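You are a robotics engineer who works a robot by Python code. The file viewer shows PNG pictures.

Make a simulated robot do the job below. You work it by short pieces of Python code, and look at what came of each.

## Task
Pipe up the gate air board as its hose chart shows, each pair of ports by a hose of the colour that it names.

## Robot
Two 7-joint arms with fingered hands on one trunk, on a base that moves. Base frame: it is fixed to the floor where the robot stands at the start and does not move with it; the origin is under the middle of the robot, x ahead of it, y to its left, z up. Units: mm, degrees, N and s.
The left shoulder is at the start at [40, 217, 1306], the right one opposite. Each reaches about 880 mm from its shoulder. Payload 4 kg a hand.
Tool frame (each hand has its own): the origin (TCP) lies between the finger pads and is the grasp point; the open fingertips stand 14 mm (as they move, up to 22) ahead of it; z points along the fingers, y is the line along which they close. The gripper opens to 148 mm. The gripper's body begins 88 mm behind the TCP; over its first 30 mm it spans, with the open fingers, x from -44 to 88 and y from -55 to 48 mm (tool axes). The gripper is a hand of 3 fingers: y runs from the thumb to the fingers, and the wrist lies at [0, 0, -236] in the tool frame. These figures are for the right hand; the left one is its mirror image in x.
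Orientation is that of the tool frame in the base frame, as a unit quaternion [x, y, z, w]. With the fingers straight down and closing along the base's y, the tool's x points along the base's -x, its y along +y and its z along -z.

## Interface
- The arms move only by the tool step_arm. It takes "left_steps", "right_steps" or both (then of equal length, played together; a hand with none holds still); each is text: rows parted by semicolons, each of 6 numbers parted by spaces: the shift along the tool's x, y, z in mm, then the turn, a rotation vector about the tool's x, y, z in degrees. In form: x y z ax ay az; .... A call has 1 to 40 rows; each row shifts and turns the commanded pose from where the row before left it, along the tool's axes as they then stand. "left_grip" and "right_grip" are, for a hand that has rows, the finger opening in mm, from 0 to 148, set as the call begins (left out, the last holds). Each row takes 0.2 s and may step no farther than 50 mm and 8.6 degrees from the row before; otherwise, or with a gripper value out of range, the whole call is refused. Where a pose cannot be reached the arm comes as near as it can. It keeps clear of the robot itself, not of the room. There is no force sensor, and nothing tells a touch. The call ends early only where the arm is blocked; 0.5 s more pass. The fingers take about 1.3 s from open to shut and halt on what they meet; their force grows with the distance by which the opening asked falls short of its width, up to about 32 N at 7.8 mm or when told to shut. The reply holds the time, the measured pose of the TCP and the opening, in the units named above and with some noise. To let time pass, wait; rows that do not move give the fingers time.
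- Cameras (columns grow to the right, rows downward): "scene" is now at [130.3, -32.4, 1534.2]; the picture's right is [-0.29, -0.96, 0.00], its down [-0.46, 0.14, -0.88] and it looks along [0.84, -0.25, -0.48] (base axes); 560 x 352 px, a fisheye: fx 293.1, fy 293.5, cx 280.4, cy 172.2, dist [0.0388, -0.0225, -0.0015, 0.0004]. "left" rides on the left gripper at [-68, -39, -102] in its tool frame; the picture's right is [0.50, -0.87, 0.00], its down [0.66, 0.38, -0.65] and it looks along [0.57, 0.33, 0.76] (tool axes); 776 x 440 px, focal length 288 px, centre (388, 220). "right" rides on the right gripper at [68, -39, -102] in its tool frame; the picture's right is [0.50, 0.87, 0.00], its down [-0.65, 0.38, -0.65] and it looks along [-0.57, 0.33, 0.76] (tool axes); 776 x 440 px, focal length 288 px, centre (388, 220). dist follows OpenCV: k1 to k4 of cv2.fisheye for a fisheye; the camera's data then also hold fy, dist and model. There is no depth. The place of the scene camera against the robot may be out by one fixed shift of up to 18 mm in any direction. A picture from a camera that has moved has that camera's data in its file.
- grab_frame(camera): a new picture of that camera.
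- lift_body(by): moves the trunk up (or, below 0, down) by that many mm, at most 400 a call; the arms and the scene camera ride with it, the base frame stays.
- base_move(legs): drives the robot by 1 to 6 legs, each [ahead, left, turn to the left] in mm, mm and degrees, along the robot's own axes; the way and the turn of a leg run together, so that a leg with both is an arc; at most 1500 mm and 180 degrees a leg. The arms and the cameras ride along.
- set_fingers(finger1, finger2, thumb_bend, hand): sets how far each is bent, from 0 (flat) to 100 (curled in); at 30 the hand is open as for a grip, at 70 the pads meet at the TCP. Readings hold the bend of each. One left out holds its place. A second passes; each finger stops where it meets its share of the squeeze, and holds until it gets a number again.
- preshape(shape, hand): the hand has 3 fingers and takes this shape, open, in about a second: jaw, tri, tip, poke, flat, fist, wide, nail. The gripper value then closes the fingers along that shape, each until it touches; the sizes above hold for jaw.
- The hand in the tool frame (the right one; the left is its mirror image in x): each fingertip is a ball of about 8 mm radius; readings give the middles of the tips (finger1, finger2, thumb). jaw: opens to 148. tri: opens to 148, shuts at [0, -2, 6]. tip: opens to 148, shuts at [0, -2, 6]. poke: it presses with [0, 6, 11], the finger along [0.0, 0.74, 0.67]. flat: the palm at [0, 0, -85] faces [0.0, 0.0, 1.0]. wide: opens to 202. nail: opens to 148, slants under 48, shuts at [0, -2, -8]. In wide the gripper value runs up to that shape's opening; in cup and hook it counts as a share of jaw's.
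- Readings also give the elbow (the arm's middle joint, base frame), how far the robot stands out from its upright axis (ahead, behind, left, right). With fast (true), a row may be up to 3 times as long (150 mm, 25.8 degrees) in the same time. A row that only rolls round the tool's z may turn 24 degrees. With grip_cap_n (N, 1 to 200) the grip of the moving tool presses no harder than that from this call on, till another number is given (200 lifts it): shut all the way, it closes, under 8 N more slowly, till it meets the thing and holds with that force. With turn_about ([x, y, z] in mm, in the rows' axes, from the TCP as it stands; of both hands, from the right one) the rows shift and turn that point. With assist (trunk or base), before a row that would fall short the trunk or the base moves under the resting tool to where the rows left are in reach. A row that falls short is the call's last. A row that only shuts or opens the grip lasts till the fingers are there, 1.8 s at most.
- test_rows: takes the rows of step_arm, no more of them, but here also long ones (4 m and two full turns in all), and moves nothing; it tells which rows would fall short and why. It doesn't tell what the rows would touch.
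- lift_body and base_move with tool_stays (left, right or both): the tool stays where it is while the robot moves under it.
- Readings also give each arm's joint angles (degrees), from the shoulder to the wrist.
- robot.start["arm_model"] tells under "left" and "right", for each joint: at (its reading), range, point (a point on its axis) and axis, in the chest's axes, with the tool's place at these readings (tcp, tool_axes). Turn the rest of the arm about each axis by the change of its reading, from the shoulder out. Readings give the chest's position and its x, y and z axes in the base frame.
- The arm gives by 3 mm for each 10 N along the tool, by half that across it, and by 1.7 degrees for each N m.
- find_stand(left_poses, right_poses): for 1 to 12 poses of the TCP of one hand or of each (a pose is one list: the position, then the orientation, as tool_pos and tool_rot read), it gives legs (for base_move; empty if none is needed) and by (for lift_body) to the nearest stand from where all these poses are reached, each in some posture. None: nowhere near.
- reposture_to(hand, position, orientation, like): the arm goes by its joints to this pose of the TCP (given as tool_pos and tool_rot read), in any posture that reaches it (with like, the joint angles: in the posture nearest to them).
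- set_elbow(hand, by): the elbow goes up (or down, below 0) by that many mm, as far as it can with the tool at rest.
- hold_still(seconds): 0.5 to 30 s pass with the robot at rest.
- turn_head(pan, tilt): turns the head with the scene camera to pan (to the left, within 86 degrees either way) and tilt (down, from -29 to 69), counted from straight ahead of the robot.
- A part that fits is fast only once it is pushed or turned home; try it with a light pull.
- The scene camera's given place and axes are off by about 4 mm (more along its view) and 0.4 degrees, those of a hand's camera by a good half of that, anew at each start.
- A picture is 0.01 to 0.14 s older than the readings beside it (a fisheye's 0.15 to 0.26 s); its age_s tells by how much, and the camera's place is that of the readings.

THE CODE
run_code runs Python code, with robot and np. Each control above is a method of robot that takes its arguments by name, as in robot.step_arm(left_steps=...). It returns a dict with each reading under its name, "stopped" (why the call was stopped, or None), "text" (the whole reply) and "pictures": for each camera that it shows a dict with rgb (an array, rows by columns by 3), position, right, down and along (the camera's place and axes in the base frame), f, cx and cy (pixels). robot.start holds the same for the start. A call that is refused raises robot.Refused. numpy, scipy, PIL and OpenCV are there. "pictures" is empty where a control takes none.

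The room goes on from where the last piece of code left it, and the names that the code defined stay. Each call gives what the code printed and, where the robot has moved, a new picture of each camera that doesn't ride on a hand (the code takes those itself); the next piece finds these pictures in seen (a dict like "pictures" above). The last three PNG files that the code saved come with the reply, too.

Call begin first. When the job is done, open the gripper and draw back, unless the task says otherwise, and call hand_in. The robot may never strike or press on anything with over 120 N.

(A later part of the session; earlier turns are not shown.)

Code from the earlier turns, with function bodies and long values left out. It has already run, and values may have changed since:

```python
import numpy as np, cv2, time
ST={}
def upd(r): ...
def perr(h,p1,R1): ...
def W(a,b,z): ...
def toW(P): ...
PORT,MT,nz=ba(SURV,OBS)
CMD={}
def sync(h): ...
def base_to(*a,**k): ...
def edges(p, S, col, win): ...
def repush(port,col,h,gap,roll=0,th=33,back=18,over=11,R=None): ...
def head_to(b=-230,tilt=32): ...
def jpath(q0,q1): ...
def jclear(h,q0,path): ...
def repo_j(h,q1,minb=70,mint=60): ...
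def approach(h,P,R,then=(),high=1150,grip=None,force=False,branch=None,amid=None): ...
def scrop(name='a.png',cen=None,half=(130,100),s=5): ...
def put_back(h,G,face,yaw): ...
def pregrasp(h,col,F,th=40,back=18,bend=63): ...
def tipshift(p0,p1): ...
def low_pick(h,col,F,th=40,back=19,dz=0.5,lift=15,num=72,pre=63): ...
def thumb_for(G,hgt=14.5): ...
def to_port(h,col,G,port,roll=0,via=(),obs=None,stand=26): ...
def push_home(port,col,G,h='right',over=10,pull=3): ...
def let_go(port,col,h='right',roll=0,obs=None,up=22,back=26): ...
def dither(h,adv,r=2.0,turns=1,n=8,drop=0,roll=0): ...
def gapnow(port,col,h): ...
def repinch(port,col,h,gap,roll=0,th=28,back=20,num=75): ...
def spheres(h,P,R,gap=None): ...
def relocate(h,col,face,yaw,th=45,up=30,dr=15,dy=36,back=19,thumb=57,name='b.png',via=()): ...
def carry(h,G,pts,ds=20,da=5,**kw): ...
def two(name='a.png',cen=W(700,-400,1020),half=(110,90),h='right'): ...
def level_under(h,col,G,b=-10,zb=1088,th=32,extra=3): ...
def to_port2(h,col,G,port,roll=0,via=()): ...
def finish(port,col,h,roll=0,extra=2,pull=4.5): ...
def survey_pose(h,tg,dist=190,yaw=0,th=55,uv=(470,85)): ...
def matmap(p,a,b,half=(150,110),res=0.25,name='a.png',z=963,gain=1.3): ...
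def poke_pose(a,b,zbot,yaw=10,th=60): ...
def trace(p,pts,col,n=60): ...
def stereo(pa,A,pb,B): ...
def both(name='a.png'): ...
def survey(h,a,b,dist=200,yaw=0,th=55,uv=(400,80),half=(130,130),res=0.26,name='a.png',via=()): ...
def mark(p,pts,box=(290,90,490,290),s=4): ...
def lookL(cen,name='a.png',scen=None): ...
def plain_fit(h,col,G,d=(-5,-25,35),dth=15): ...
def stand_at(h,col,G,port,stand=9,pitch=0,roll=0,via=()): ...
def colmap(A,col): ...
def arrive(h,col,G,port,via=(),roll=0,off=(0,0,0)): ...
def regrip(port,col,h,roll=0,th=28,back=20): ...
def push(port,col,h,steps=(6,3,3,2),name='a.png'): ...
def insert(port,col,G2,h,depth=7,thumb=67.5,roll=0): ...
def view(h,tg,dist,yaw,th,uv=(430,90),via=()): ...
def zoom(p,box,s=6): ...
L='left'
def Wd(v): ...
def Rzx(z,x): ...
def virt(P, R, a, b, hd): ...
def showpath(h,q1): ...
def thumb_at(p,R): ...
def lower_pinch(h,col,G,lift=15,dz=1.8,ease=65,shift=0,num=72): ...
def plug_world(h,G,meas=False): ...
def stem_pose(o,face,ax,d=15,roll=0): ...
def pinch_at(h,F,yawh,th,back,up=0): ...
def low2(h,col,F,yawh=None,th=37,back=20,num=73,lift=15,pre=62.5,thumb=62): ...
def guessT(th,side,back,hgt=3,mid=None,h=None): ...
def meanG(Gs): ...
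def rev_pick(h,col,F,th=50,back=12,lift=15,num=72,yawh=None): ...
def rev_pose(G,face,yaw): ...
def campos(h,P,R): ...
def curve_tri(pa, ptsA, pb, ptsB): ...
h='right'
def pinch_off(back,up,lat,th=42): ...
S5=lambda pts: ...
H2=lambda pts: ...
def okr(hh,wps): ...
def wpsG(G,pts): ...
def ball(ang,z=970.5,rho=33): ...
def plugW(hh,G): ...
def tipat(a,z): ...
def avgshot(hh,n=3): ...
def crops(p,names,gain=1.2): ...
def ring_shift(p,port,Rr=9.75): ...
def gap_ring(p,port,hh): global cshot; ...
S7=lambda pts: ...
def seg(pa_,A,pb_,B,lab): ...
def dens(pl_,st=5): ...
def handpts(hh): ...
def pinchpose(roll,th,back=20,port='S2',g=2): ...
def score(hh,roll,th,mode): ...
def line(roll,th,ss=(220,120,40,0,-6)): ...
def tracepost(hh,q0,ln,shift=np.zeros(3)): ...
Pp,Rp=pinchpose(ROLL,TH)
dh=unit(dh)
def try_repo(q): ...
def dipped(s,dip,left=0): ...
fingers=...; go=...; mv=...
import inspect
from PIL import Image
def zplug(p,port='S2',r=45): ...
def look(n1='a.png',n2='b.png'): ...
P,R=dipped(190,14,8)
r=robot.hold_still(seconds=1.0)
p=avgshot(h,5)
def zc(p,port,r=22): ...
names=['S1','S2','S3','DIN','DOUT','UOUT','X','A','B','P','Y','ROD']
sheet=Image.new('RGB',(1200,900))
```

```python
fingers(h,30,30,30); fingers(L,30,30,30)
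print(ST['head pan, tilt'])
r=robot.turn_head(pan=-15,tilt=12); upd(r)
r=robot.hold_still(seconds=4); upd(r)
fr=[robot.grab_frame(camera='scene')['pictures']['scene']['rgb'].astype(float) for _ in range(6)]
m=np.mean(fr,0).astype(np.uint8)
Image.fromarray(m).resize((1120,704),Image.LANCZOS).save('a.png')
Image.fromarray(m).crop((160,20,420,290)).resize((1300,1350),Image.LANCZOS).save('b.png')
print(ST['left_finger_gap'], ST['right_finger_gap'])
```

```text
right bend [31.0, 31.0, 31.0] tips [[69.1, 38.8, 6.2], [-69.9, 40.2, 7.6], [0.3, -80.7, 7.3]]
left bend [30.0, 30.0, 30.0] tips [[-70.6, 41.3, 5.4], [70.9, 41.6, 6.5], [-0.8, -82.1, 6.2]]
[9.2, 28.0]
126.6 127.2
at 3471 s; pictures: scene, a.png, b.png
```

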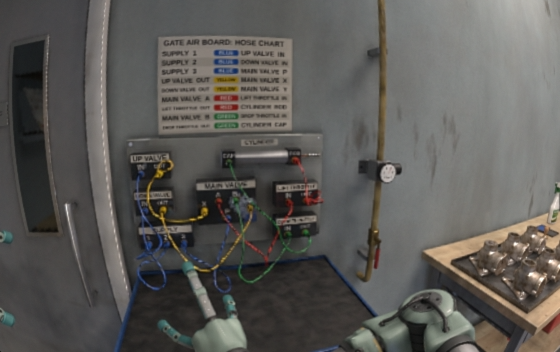

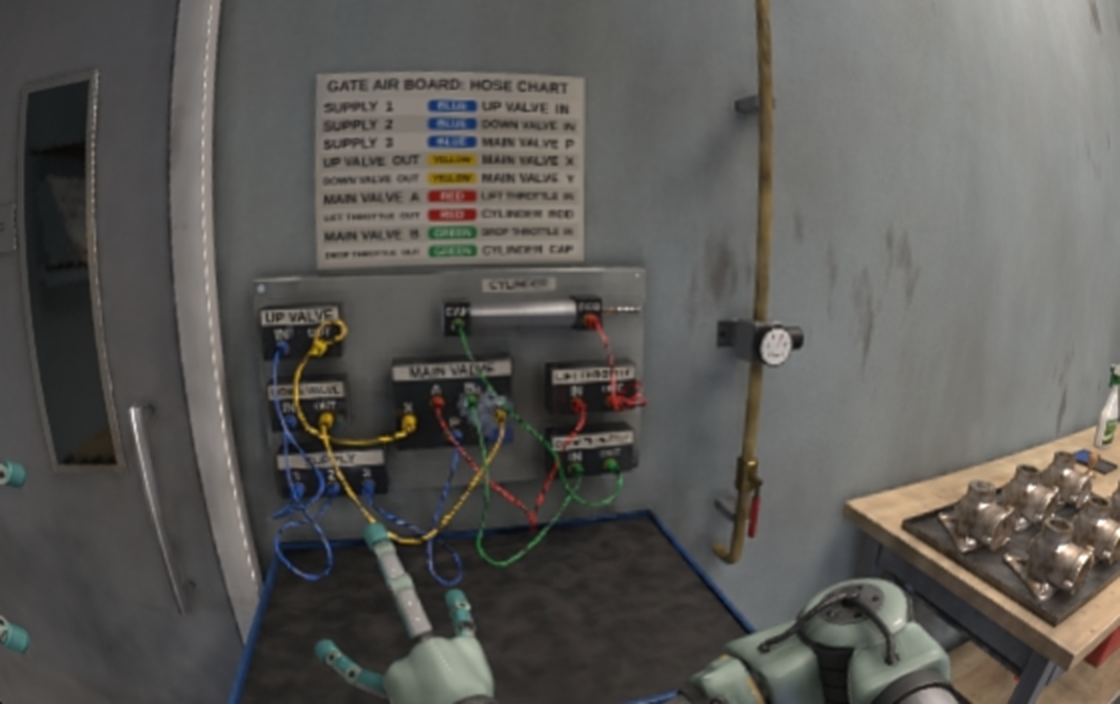

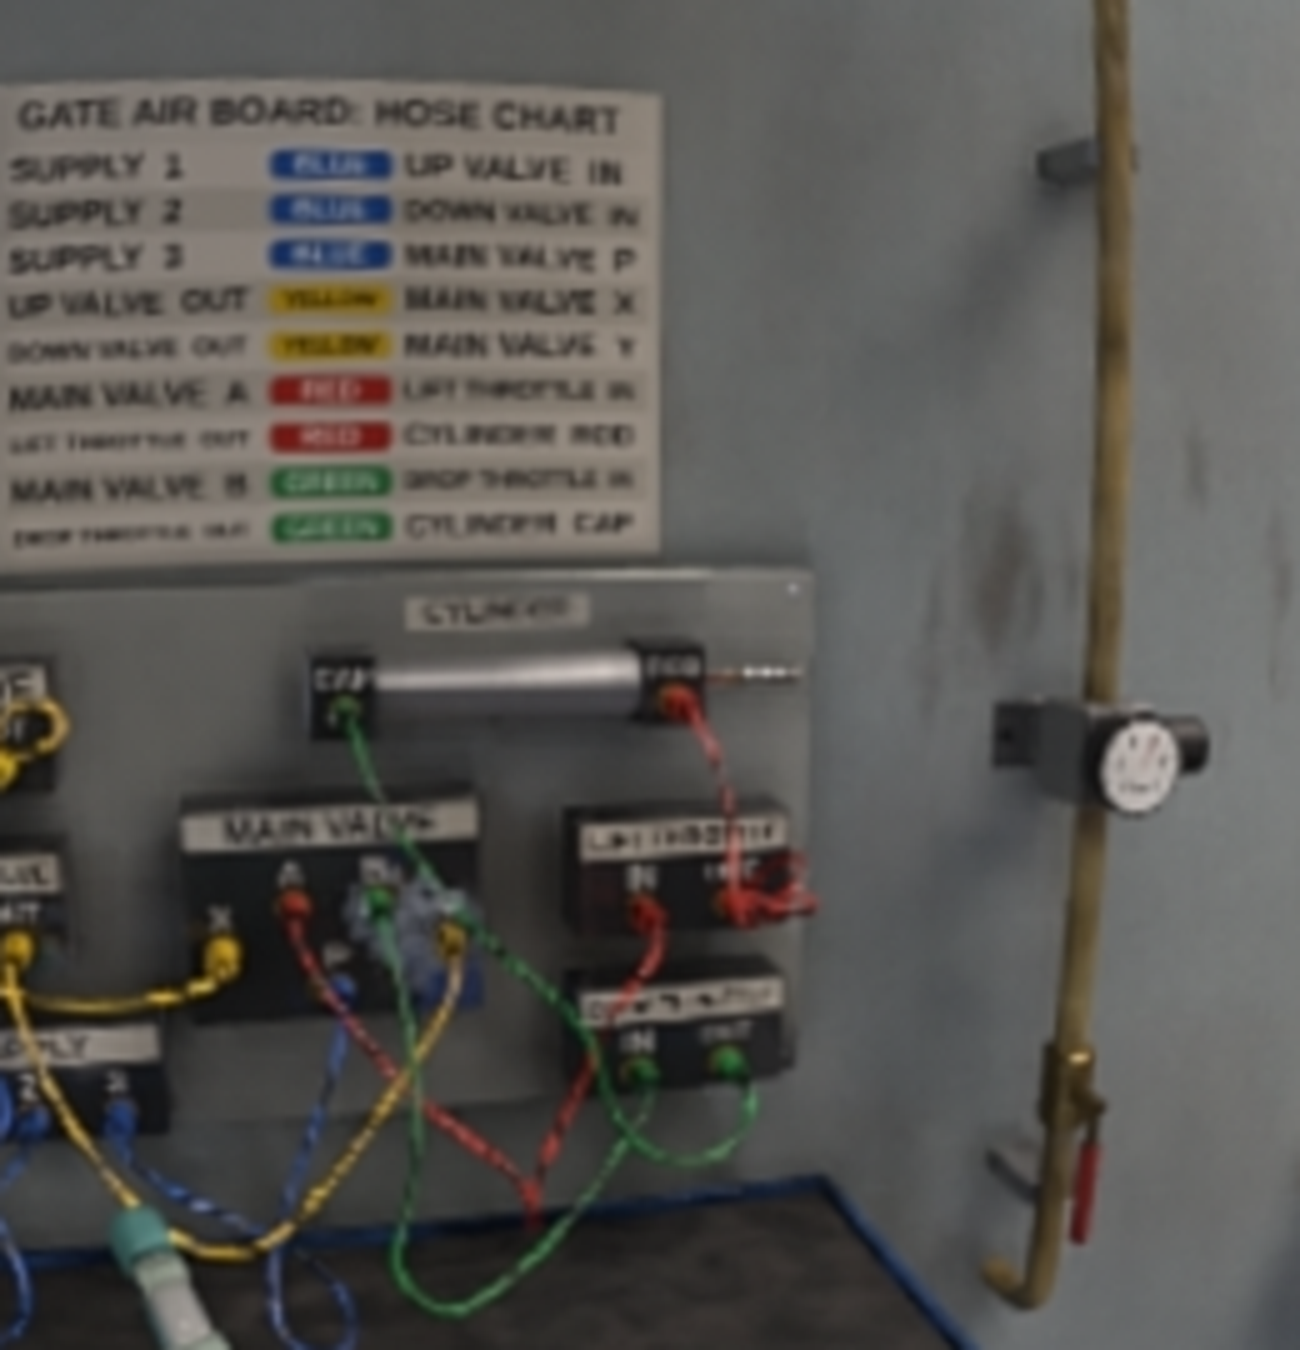

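Request:
hand_in()

```text
Handed in.
```

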